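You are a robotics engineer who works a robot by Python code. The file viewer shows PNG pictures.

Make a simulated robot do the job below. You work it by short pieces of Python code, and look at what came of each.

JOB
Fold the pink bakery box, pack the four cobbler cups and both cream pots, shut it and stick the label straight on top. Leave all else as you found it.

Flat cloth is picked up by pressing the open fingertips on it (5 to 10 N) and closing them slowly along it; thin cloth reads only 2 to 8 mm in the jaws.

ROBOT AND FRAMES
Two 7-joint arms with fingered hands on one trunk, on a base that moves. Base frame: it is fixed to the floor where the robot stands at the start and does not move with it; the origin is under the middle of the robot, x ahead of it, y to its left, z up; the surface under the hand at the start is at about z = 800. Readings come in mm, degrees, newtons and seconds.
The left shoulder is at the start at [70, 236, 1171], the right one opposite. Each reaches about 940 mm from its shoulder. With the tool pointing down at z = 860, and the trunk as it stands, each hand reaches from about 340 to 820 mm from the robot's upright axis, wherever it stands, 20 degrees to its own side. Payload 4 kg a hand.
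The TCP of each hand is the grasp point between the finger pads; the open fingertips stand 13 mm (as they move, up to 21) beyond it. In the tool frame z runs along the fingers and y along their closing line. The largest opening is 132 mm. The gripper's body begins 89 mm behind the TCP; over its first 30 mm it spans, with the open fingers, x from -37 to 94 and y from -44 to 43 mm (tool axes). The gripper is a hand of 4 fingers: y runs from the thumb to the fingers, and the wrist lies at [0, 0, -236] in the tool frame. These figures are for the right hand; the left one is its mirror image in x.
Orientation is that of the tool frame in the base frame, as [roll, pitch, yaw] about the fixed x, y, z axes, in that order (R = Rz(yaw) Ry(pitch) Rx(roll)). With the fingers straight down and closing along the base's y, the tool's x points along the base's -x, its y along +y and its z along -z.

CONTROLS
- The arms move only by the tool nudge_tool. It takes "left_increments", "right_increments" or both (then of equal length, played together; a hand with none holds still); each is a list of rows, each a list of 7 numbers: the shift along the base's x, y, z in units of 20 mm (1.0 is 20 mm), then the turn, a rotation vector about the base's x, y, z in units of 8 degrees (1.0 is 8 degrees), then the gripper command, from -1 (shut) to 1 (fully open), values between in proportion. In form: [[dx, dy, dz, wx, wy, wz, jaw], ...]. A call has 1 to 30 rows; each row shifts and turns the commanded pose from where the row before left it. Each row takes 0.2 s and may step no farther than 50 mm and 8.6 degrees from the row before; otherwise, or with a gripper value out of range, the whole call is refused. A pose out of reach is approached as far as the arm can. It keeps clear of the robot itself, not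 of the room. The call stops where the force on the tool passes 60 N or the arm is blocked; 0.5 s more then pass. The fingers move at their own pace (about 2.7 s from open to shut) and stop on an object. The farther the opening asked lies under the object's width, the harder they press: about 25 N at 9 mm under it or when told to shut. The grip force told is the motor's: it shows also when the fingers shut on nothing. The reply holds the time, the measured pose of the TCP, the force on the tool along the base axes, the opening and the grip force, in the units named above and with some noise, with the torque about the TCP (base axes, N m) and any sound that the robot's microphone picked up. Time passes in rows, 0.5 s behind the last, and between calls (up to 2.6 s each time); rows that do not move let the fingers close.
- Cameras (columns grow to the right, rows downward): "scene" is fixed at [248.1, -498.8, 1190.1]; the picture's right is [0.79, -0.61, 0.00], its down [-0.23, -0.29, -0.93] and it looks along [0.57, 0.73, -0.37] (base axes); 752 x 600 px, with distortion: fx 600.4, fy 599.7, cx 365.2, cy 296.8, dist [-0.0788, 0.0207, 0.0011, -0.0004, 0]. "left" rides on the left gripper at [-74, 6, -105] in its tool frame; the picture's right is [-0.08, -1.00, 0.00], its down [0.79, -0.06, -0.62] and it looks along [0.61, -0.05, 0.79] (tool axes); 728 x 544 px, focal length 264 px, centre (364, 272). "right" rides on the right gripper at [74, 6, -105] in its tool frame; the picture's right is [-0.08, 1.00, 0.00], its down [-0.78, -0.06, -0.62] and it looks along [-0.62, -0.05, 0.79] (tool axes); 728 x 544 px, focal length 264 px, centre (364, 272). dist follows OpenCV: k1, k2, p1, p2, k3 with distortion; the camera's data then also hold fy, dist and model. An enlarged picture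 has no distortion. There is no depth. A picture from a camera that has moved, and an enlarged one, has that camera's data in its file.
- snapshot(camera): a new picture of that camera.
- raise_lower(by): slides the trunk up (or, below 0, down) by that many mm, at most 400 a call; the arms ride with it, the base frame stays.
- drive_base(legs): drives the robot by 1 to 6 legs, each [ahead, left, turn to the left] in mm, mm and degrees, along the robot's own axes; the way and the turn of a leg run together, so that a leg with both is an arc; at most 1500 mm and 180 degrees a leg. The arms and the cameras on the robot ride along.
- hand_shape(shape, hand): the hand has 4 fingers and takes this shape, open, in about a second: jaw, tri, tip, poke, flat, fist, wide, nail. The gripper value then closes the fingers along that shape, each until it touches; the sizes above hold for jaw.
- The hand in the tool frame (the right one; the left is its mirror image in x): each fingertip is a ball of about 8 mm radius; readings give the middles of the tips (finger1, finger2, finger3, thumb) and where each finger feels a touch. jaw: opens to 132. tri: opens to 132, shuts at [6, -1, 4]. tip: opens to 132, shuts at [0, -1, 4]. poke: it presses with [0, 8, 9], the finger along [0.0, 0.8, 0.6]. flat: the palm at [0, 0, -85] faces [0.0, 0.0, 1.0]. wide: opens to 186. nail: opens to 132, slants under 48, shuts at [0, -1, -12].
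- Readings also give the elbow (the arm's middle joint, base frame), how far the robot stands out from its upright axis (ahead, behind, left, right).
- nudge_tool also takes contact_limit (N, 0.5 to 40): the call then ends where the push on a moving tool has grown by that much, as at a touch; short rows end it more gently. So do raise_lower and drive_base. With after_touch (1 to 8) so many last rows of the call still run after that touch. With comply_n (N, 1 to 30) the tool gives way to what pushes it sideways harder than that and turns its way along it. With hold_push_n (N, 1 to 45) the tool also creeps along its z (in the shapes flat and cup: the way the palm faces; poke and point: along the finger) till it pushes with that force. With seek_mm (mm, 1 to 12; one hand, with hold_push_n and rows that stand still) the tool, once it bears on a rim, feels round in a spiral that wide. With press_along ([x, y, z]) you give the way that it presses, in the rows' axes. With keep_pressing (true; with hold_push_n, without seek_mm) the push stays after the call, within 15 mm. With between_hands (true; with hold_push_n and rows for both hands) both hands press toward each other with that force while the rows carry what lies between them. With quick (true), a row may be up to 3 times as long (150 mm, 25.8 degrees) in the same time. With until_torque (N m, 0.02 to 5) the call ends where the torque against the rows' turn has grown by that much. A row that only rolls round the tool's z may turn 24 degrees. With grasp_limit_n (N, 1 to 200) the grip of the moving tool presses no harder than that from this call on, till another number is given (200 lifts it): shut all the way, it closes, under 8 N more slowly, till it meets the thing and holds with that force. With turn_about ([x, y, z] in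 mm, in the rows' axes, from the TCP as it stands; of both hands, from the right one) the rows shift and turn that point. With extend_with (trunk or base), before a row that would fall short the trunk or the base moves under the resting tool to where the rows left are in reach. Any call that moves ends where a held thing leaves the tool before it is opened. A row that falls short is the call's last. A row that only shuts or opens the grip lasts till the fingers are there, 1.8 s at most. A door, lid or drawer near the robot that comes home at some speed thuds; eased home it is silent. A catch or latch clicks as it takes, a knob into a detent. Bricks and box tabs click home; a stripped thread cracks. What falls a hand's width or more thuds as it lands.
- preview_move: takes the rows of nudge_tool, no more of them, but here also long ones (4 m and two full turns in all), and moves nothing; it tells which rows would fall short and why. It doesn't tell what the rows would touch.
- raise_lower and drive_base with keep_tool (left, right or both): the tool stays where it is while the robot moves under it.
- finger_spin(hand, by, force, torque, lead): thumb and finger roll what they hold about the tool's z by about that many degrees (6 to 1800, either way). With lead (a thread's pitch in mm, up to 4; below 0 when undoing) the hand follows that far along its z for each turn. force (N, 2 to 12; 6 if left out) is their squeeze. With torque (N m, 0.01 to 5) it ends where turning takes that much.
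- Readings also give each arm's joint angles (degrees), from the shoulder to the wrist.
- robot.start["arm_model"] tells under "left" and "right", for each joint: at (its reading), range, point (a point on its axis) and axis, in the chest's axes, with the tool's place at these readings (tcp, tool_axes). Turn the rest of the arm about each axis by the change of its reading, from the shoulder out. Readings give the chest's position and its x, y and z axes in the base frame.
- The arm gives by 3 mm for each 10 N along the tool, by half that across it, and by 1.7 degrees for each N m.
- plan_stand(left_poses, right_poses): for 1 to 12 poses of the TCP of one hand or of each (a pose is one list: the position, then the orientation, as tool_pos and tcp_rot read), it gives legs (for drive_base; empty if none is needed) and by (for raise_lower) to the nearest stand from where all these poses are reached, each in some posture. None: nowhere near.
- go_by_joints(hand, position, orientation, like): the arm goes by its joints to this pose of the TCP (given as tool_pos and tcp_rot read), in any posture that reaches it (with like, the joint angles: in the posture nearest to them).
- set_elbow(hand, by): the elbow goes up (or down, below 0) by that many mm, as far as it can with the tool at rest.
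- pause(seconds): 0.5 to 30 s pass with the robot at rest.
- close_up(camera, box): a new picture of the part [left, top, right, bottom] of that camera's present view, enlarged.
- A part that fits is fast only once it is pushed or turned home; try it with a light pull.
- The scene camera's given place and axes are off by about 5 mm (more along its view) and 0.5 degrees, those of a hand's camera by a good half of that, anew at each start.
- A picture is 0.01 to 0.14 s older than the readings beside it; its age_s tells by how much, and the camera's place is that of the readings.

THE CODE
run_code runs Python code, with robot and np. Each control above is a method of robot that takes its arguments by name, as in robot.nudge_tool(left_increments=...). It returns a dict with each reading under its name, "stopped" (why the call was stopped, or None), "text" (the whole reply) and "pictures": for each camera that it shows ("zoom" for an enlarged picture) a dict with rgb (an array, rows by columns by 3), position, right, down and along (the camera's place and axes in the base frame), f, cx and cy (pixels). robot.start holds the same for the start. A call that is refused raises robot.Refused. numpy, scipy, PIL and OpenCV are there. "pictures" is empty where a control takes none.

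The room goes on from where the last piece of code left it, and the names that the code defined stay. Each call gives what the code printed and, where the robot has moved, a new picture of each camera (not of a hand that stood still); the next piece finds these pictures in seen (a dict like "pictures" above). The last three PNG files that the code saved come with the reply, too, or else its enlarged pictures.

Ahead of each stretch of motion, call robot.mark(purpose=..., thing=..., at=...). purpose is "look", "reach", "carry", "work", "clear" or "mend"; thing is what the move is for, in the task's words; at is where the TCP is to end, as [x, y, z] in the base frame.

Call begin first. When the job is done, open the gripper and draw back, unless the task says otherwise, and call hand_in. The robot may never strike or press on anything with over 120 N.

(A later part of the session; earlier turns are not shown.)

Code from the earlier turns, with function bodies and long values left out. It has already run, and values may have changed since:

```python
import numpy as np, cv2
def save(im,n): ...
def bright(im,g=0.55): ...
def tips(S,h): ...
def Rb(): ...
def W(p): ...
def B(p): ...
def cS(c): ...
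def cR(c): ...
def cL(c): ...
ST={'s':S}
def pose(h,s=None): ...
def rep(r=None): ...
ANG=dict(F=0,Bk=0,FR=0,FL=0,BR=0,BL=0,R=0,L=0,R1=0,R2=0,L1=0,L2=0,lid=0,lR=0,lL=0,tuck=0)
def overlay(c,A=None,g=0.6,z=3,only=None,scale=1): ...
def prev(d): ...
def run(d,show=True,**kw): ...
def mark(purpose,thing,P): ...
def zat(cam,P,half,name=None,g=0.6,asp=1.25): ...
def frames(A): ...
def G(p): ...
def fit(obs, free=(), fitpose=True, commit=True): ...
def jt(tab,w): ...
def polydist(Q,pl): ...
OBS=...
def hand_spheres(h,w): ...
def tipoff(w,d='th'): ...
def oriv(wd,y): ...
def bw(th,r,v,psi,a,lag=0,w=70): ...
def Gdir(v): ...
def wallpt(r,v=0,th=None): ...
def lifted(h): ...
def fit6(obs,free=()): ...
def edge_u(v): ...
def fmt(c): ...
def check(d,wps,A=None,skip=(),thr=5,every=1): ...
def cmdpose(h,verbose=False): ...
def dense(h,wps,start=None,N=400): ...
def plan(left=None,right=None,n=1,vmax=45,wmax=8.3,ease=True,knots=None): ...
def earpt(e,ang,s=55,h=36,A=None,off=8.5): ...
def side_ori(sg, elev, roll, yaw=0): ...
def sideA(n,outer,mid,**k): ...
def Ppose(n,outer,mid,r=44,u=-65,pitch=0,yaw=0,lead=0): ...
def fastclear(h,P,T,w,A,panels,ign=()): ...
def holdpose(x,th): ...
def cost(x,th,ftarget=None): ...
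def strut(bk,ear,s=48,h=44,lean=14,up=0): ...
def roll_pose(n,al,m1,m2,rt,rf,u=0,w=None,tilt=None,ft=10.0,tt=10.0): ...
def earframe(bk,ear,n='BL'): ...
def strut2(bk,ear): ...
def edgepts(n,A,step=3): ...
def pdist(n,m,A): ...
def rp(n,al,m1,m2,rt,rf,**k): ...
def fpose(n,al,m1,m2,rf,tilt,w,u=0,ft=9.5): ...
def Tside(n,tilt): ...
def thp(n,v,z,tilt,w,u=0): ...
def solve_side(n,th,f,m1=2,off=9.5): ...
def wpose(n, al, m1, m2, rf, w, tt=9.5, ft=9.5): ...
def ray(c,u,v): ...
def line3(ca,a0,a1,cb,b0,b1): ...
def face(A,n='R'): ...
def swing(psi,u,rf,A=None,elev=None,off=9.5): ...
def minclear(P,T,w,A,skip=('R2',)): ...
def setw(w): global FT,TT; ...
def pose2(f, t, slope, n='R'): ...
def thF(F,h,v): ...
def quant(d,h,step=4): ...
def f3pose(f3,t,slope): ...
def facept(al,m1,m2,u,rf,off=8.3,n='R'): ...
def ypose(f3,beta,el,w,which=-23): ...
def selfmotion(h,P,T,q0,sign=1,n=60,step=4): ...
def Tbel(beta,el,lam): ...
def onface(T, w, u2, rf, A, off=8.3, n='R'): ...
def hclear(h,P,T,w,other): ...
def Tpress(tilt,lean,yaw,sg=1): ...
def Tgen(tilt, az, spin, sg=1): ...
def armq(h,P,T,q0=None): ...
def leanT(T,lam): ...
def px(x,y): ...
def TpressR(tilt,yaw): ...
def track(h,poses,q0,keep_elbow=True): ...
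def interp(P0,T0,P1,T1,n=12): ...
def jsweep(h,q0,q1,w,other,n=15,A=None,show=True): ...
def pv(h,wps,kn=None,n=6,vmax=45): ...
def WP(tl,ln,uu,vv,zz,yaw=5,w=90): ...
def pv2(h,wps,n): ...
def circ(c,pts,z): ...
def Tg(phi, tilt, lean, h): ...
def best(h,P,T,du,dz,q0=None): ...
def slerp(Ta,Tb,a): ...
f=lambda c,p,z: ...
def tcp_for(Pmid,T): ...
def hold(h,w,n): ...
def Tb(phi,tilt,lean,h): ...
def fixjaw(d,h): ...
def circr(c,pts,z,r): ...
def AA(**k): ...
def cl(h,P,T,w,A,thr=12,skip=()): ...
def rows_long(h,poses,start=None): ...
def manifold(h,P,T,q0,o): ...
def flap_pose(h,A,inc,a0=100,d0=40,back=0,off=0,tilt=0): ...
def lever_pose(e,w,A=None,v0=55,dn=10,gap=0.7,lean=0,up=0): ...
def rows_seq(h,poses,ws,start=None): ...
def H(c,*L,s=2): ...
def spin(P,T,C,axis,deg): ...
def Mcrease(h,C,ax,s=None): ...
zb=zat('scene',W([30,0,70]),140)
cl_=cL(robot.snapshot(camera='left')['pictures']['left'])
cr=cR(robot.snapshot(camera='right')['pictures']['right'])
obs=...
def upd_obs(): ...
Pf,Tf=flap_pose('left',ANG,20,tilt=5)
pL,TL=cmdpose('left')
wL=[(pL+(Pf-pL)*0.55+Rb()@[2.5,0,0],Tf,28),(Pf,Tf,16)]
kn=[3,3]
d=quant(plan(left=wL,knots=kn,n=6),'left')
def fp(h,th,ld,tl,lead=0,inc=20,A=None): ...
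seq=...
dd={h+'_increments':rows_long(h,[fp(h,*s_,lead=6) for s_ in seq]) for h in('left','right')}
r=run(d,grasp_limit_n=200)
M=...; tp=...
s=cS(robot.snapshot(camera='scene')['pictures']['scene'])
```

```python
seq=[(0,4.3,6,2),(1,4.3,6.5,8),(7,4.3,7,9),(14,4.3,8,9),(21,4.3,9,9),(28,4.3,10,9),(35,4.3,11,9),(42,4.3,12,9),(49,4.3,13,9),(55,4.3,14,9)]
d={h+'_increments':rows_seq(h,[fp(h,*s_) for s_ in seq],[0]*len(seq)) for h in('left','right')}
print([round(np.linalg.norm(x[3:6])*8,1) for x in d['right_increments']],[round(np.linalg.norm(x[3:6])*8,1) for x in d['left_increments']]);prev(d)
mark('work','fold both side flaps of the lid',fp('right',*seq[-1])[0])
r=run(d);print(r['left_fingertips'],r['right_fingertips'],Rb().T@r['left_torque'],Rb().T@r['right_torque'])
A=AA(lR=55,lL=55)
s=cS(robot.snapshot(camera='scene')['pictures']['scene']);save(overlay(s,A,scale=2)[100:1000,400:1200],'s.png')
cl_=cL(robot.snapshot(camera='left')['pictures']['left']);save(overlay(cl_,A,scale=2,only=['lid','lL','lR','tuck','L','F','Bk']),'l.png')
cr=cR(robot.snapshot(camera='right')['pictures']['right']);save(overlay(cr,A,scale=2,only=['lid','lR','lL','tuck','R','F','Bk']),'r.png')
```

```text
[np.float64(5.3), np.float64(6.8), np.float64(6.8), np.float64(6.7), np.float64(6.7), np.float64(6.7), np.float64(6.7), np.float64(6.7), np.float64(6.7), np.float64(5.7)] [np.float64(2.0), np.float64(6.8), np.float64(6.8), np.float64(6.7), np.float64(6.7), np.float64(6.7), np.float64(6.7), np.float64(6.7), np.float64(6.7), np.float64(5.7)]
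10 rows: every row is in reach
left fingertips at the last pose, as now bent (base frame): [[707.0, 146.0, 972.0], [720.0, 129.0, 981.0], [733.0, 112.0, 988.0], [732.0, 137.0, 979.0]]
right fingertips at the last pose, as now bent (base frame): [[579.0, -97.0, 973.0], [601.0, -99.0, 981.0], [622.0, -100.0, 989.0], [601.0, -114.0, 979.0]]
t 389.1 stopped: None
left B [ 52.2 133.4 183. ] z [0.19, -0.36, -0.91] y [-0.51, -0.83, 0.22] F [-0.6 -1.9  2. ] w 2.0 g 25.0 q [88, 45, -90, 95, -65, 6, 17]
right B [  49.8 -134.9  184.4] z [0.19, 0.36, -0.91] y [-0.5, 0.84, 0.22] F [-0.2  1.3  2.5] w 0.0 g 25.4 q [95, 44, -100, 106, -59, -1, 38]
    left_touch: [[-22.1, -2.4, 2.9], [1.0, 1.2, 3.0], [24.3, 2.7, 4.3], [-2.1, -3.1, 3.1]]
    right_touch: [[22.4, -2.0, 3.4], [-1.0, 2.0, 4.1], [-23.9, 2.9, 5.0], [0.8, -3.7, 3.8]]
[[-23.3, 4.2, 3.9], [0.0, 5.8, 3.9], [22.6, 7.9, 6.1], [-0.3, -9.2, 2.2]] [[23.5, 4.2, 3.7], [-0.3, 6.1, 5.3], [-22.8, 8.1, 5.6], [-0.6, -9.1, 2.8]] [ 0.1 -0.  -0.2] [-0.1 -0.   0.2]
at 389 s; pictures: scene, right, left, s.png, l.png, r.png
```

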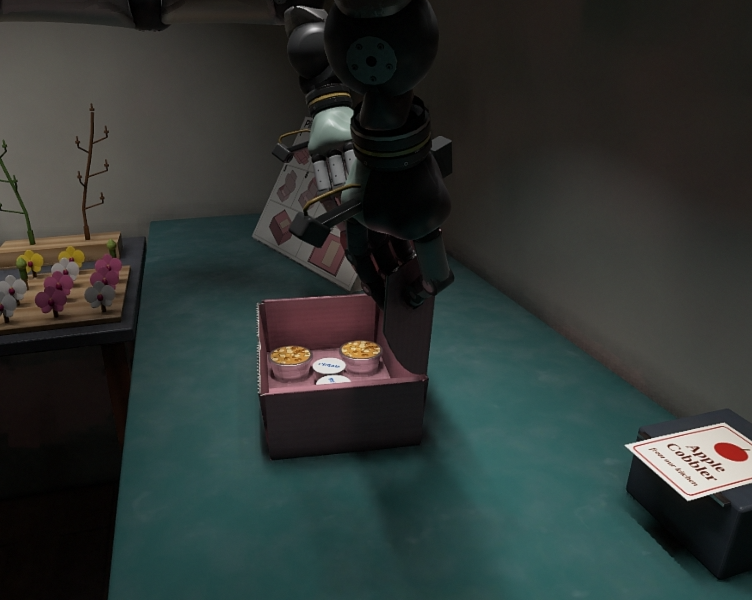

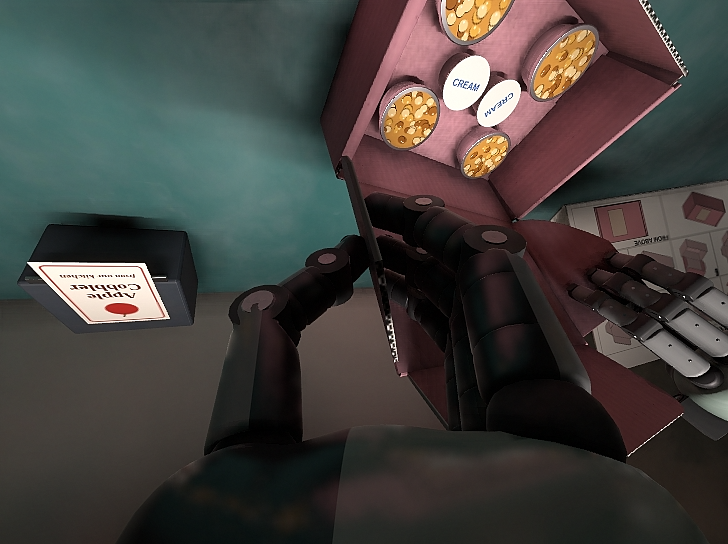

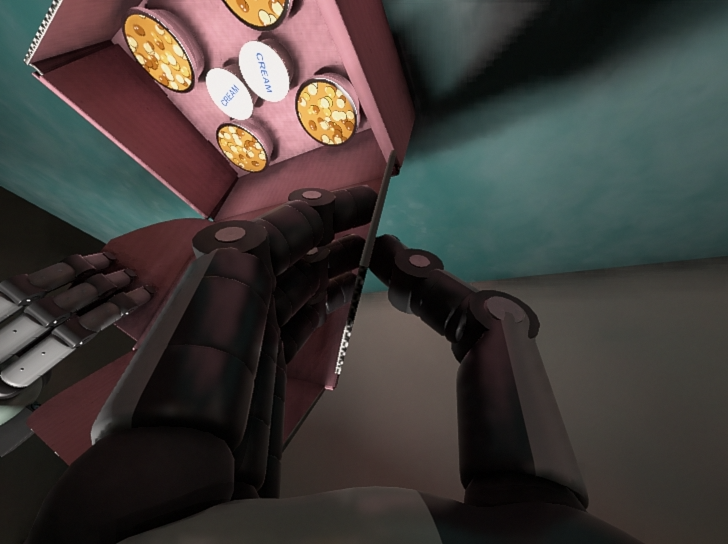

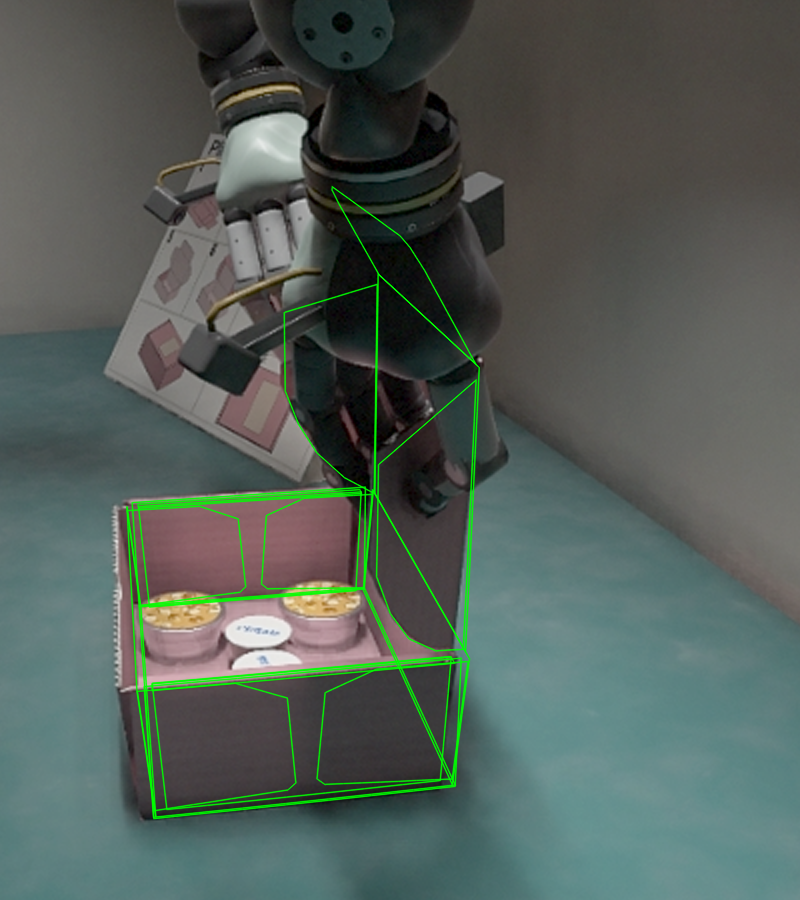

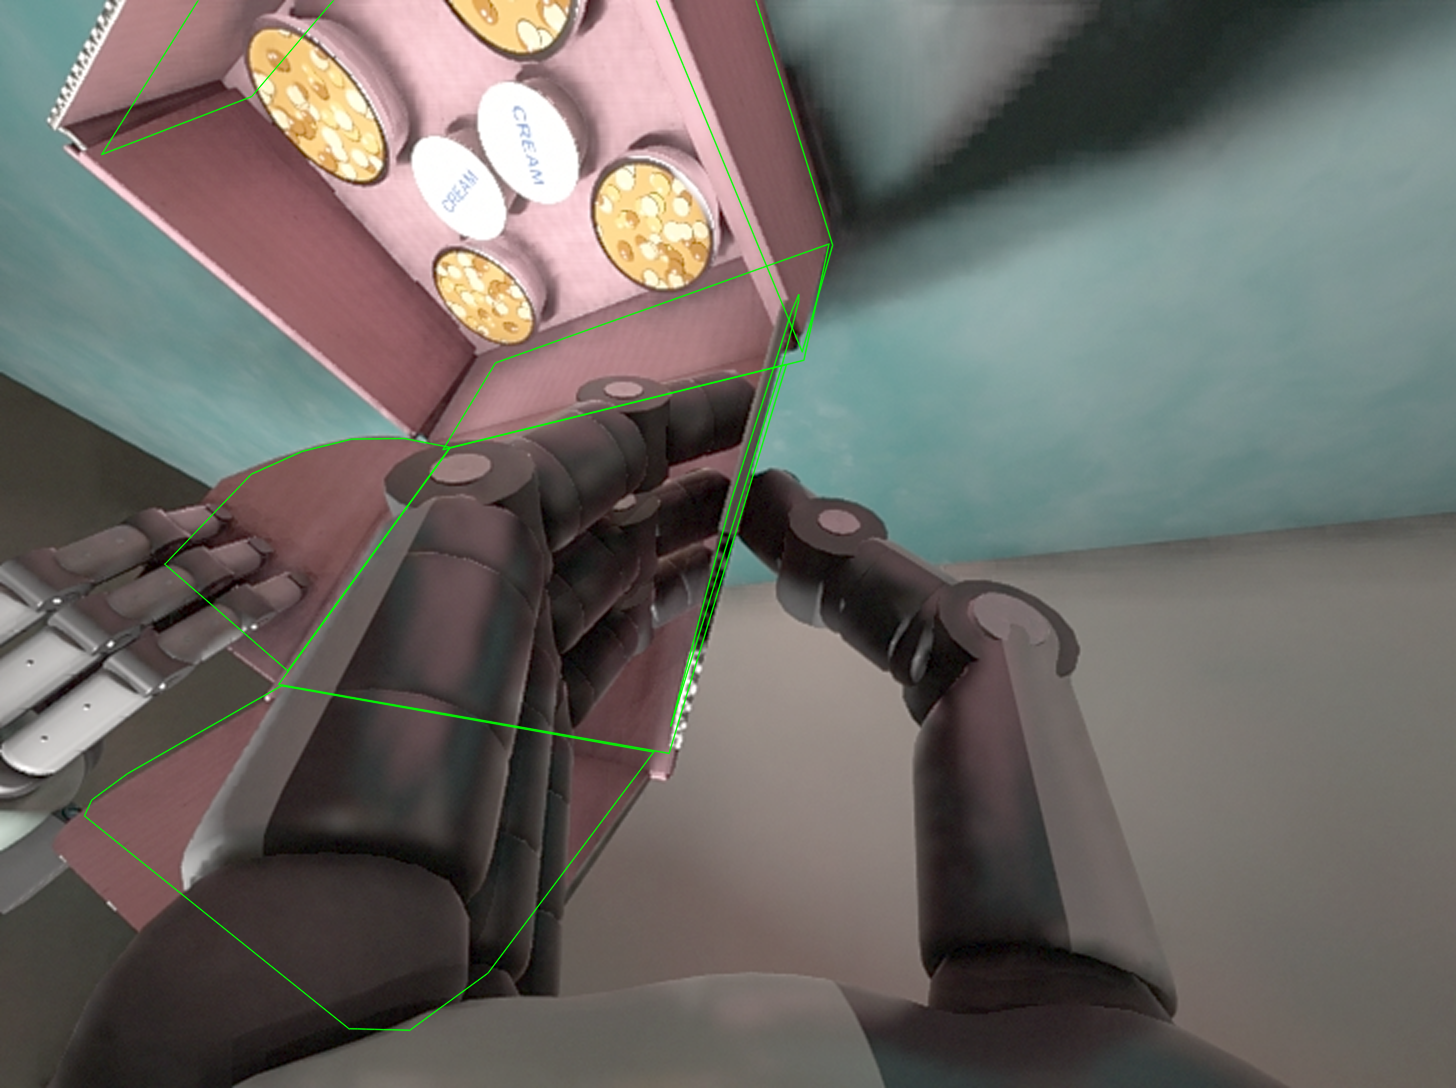

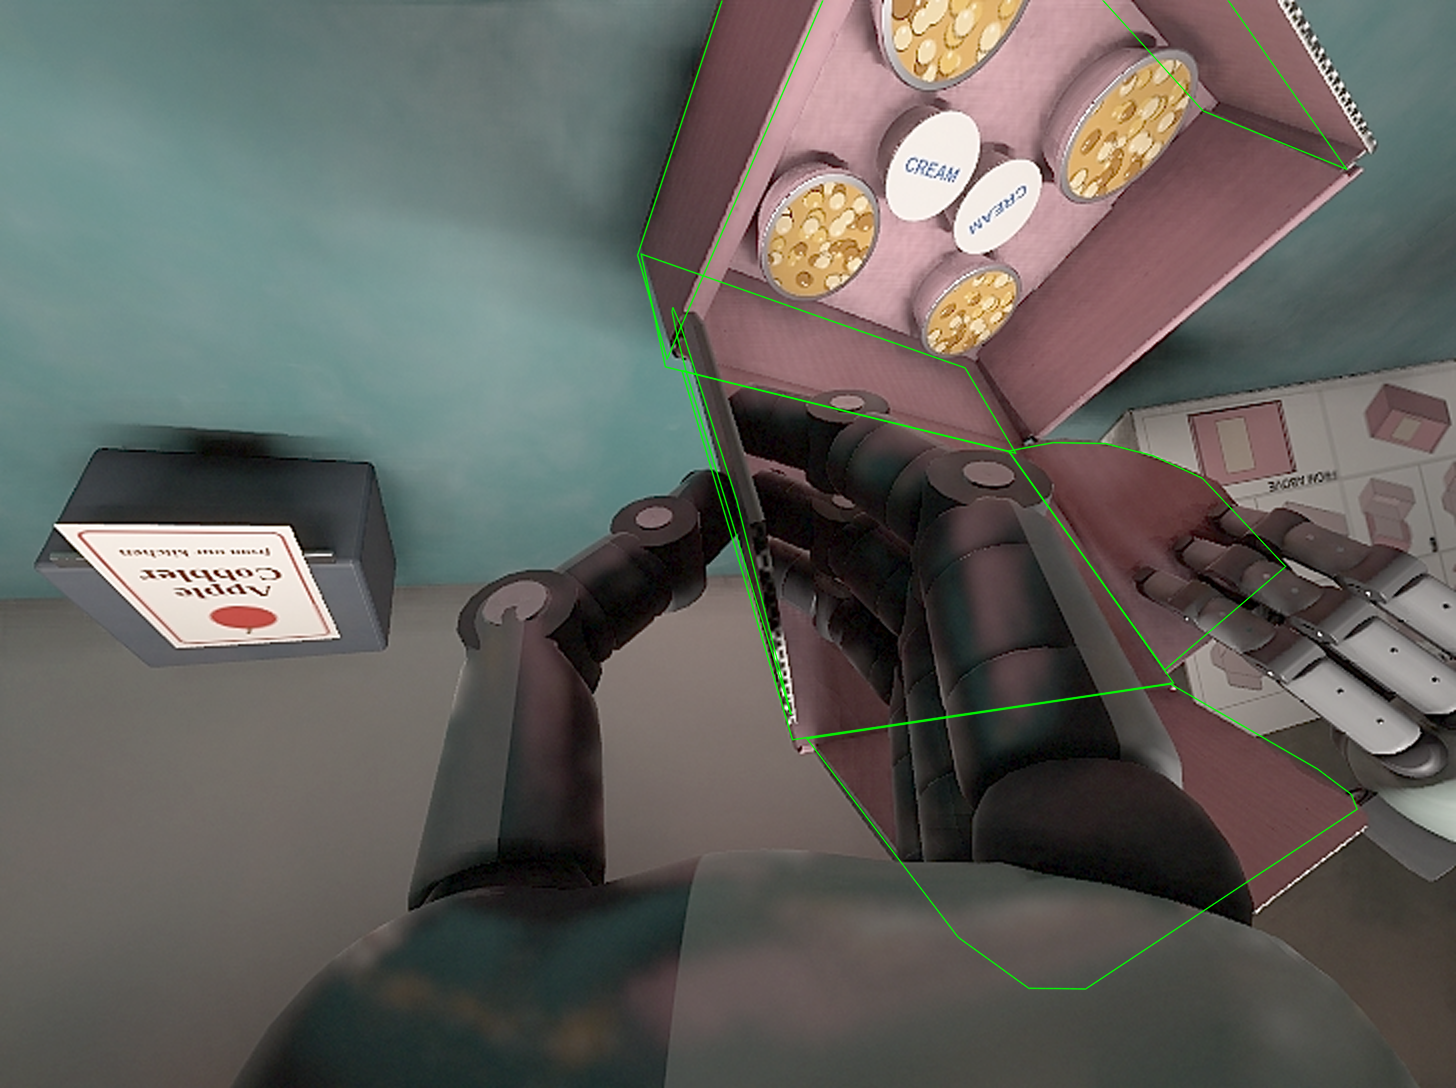

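```python
zb=zat('scene',W([10,0,60]),135);save(cv2.resize(bright(zb['rgb'],0.55),None,fx=2,fy=2,interpolation=cv2.INTER_CUBIC),'box0.png')
```

```text
at 389 s; pictures: box0.png
```

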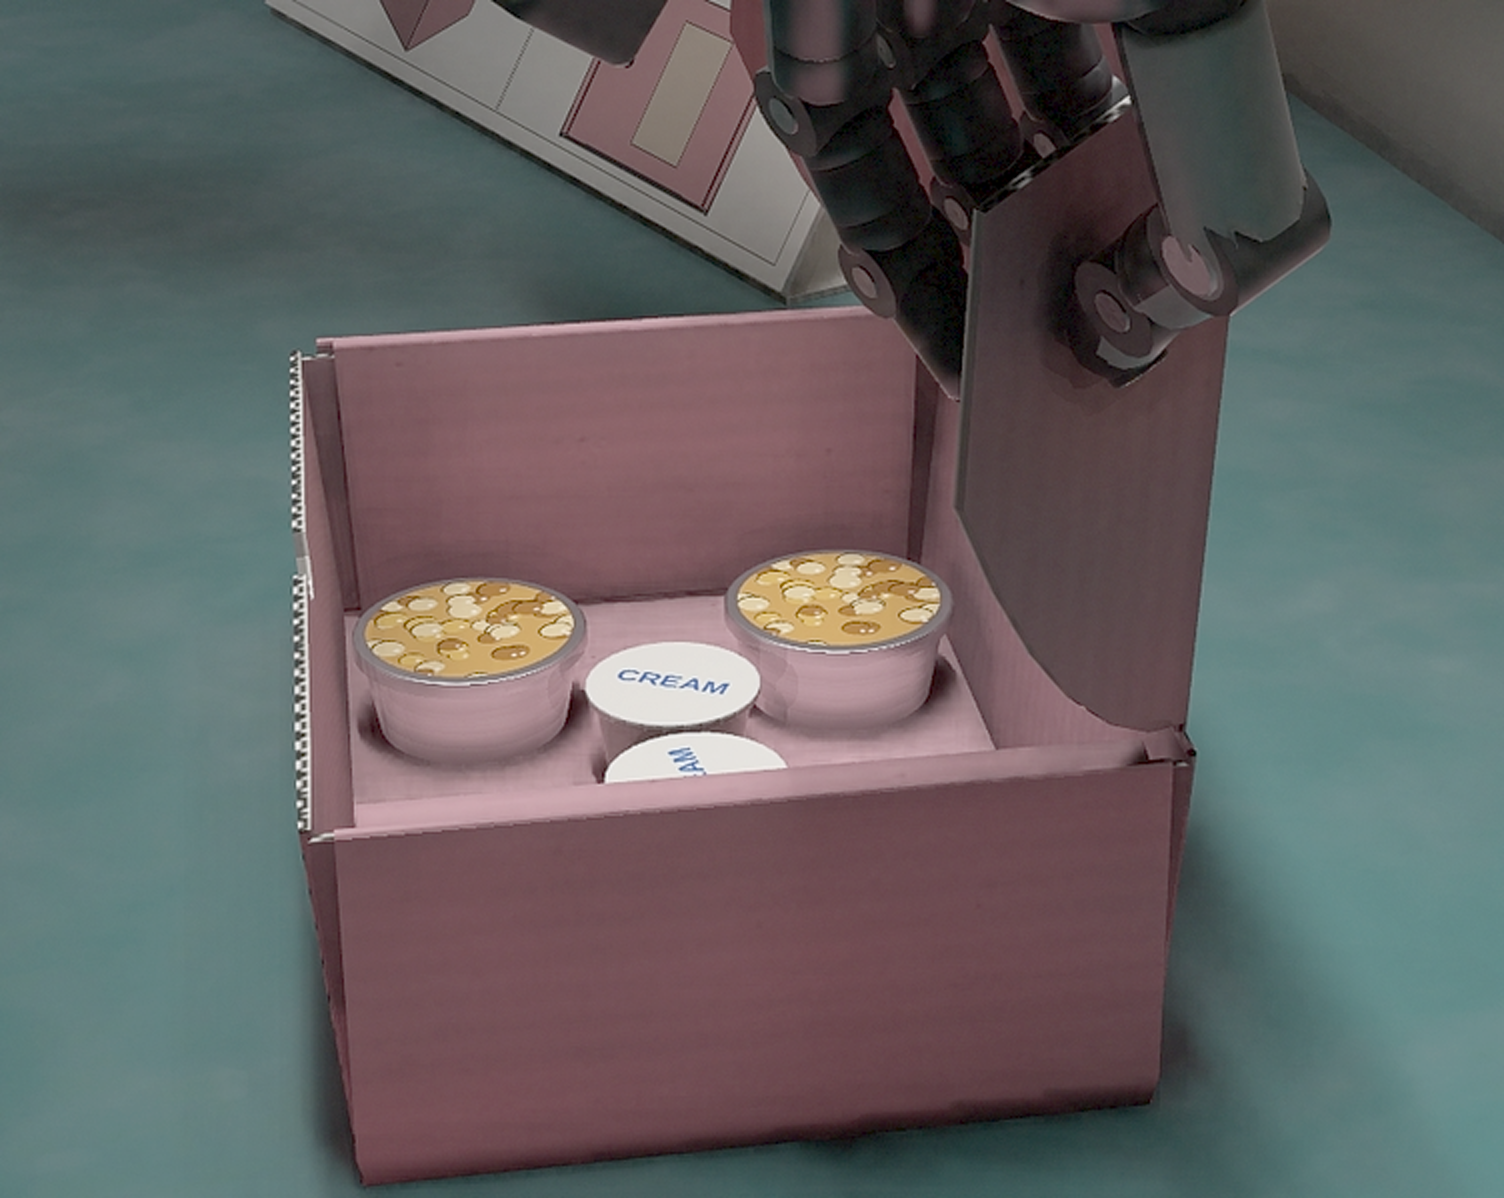

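```python
obs=H(zb,('R',(-80,-201,0),335,833),('R',(80,-201,0),1173,764),('R',(80,-124,0),1156,1101),('R',(-80,-124,0),362,1181),('F',(-156.6,120,1.5),296,352),('F',(-156.6,-120,1.5),304,833),('L',(-80,201,3),317,342),
  ('lR',(279,-180,1.5),979,210),('lR',(224,-180,1.5),958,510),('Bk',(156,-120,0),1194,755))*2
obs+=H(cr,('lL',(303,112.5,3),1166,670),('lid',(309,112,3),1173,688),('lid',(309,-112,3),808,748),('lR',(224,-180,1.5),690,315),('lR',(279,-180,1.5),757,522))
obs+=H(cl_,('lid',(309,-112,3),268,697),('lid',(309,112,3),665,775),('lL',(224,180,1.5),789,298))
ANG.update(lid=1,tuck=30,lR=56,lL=56)
fit(obs,free=('Bk','lid','lR','lL','F'));upd_obs()
PIN={}
for h,n,sg in(('left','lL',1),('right','lR',-1)):
    M=frames(ANG)[n];p,T=cmdpose(h);m=(B(p+T@[0,-1,4.5])-M[:3,3])@M[:3,:3];Tl=(Rb()@M[:3,:3]).T@T
    print(h,m,'inc',np.degrees(np.arctan2(-sg*Tl[1,2],-Tl[0,2])).round(1),'tilt',np.degrees(np.arcsin(Tl[2,2])).round(1),'rowlead',np.degrees(np.arcsin(Tl[2,0])).round(1));PIN[h]=m
save(overlay(zb,scale=2),'box.png')
```

```text
centre(table frame) [  0.9 -13.9] yaw -27.6 {'Bk': 87.7, 'lid': -1.1, 'lR': 55.2, 'lL': 56.0, 'F': 86.3} res [0.2 1.  1.8 0.7 0.3 0.5 0.2 1.4 0.9 0.8 0.2 1.  1.8 0.7 0.3 0.5 0.2 1.4 0.9 0.8 0.5 3.1 4.2 1.5 2.2 8.5 6.2 1.4]
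left [255.1 147.5   0.8] inc 24.5 tilt 9.3 rowlead -7.0
right [ 255.6 -149.5   -1.4] inc 24.3 tilt 8.9 rowlead 7.6
at 389 s; pictures: scene, box.png
```

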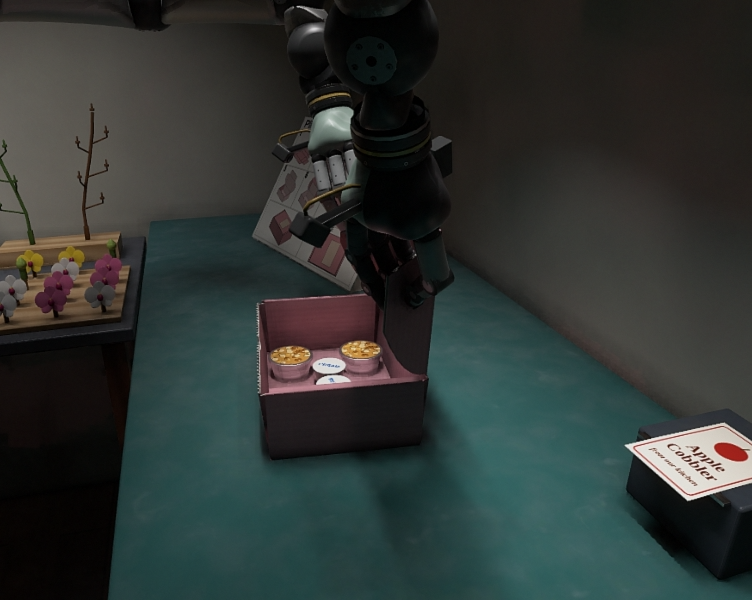

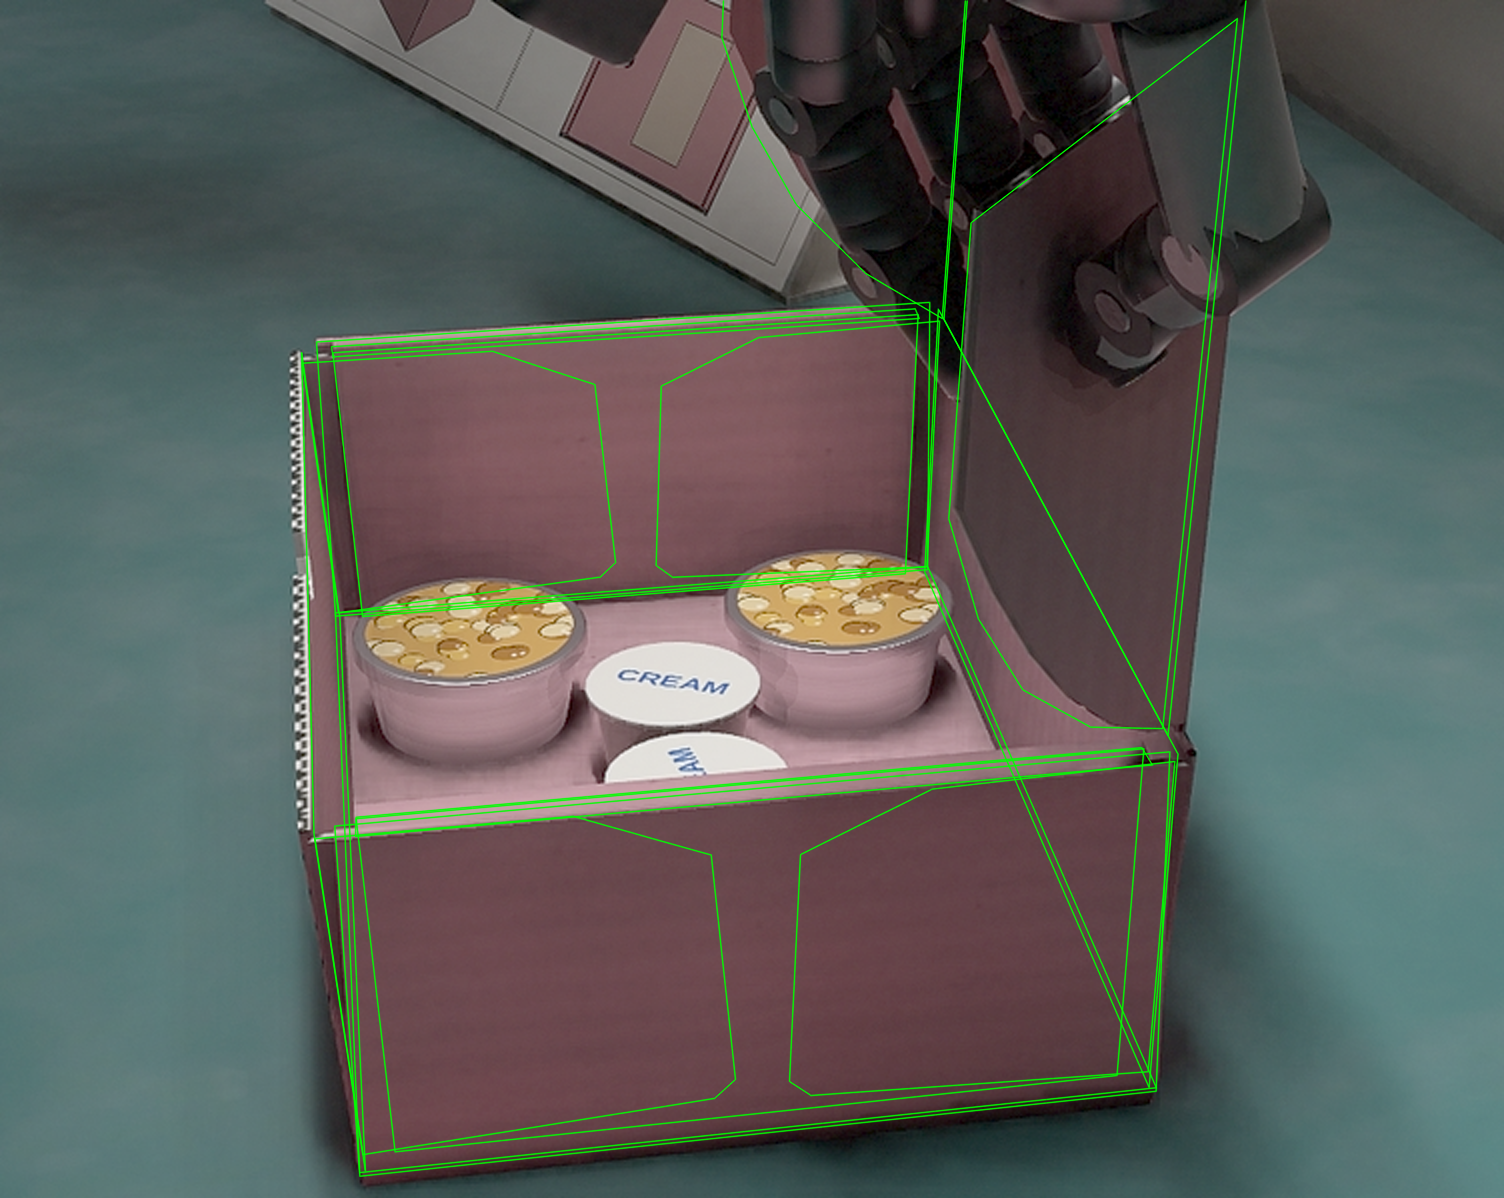

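```python
ANG.update(Bk=86.0,lid=0.3)
def fp(h,th,ld,tl,lead=0,inc=24,A=None):
    A=dict(A or ANG);A.update(lR=th,lL=th,lid=ld);m=PIN[h];P,T=flap_pose(h,A,inc,a0=m[0]-157,d0=abs(m[1])-111,tilt=tl)
    if lead:
        ax=Rb()@frames(A)['lid'][:3,0]*(-1 if h=='right' else 1);P,T=spin(P,T,P+T@[0,-1,4.5],ax,lead)
    return P,T
def repin():
    for h,n,sg in(('left','lL',1),('right','lR',-1)):
        M=frames(ANG)[n];p,T=cmdpose(h);m=(B(p+T@[0,-1,4.5])-M[:3,3])@M[:3,:3];Tl=(Rb()@M[:3,:3]).T@T
        print(h,m,'inc',np.degrees(np.arctan2(-sg*Tl[1,2],-Tl[0,2])).round(1),'tilt',np.degrees(np.arcsin(Tl[2,2])).round(1),'rowlead',np.degrees(np.arcsin(Tl[2,0])).round(1));PIN[h]=m
repin()
seq=[(60,.3,10,7),(67,.3,11.5,7),(74,.3,13,7),(81,.3,14.5,7),(88,.3,16,6),(94,1.5,17.5,5),(97,5,19,5),(97,11,20,5),(97,17,21,5),(97,22,22,5)]
rest=[(97,ld,23,5) for ld in(28,34,40,46,52)]
dd={h+'_increments':rows_seq(h,[fp(h,*s_) for s_ in seq+rest],[0]*len(seq+rest)) for h in('left','right')}
print([round(np.linalg.norm(x[3:6])*8,1) for x in dd['right_increments']],[round(np.linalg.norm(x[:3])*20,1) for x in dd['right_increments']]);prev(dd)
for s_ in(seq[5],seq[-1],rest[-1]):
    A=AA(lR=97,lL=97,lid=s_[1]);print(cl('right',*fp('right',*s_),2,A,skip=('lR',)),hclear('right',*fp('right',*s_),2,('left',*fp('left',*s_),2)))
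```

```text
left [255.  149.7   2.2] inc 24.7 tilt 9.2 rowlead -6.9
right [ 255.4 -151.7    0.1] inc 24.5 tilt 8.8 rowlead 7.6
[np.float64(4.9), np.float64(6.5), np.float64(6.5), np.float64(6.5), np.float64(5.6), np.float64(4.8), np.float64(4.6), np.float64(6.3), np.float64(6.3), np.float64(5.3), np.float64(6.3), np.float64(6.0), np.float64(6.0), np.float64(6.0), np.float64(6.0)] [np.float64(5.1), np.float64(5.1), np.float64(5.1), np.float64(5.1), np.float64(5.0), np.float64(4.9), np.float64(7.0), np.float64(11.6), np.float64(11.6), np.float64(9.7), np.float64(11.6), np.float64(11.6), np.float64(11.6), np.float64(11.6), np.float64(11.6)]
15 rows: every row is in reach
left fingertips at the last pose, as now bent (base frame): [[637.0, 139.0, 896.0], [644.0, 138.0, 918.0], [652.0, 136.0, 939.0], [652.0, 151.0, 914.0]]
right fingertips at the last pose, as now bent (base frame): [[546.0, -34.0, 895.0], [551.0, -39.0, 917.0], [557.0, -44.0, 938.0], [546.0, -53.0, 913.0]]
{'lid': (10.1, 'f3tip')} (np.float64(127.2), 'f1prox', 'f1prox')
{'lid': (9.9, 'f3tip')} (np.float64(127.5), 'f1prox', 'f1prox')
{'lid': (10.0, 'f3tip')} (np.float64(129.5), 'f1prox', 'f1prox')
at 389 s; pictures: scene
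```

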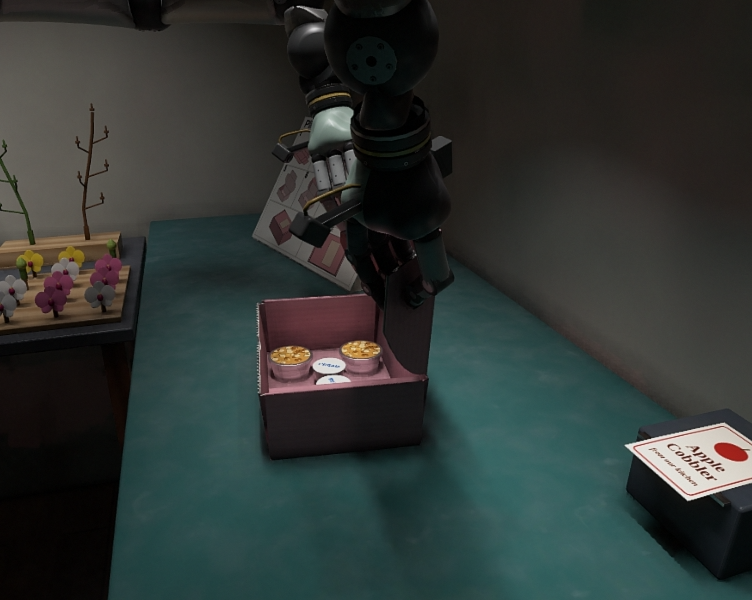

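```python
d={k:v[:len(seq)] for k,v in dd.items()}
mark('work','fold the side flaps in and bring the lid forward',fp('right',*seq[-1])[0])
r=run(d);print(r['left_fingertips'],r['right_fingertips'],Rb().T@r['left_torque'],Rb().T@r['right_torque'],G(r['left_elbow']),G(r['right_elbow']))
A=AA(lR=97,lL=97,lid=22)
zb=zat('scene',W([10,0,90]),135);save(overlay(zb,A,scale=2),'box.png')
cl_=cL(robot.snapshot(camera='left')['pictures']['left']);save(overlay(cl_,A,scale=2,only=['lid','lL','lR','tuck','L','F','Bk']),'l.png')
cr=cR(robot.snapshot(camera='right')['pictures']['right']);save(overlay(cr,A,scale=2,only=['lid','lR','lL','tuck','R','F','Bk']),'r.png')
```

```text
t 391.5 stopped: None
left B [ 13.7 107.7 163.8] z [0.69, -0.28, -0.67] y [-0.06, -0.94, 0.33] F [-1.2 -1.6  0.2] w 1.1 g 24.8 q [70, 59, -92, 127, -31, -41, 38]
right B [  12.3 -106.4  163.1] z [0.68, 0.28, -0.67] y [-0.07, 0.94, 0.33] F [0.7 0.6 0.9] w 0.0 g 25.1 q [84, 43, -104, 129, -48, -58, 75]
    left_touch: [[-22.8, 0.4, 2.7], [0.5, 0.2, 3.5], [23.0, 1.5, 3.2], [0.3, -3.0, 3.9]]
    right_touch: [[23.3, 1.3, 3.5], [0.7, 0.2, 3.3], [-22.9, 2.5, 2.8], [-0.5, -1.6, 5.4]]
[[-22.9, 4.9, 4.1], [-0.3, 5.2, 4.5], [22.7, 7.2, 5.0], [-0.3, -9.2, 2.2]] [[23.2, 5.6, 4.4], [-0.4, 7.6, 5.2], [-22.9, 7.3, 5.5], [-0.5, -7.8, 2.6]] [ 0.1  0.1 -0. ] [-0.2  0.1  0.1] [-271.4  479.2  425.2] [-186.3 -484.8  449.7]
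at 392 s; pictures: scene, right, left, box.png, l.png, r.png
```

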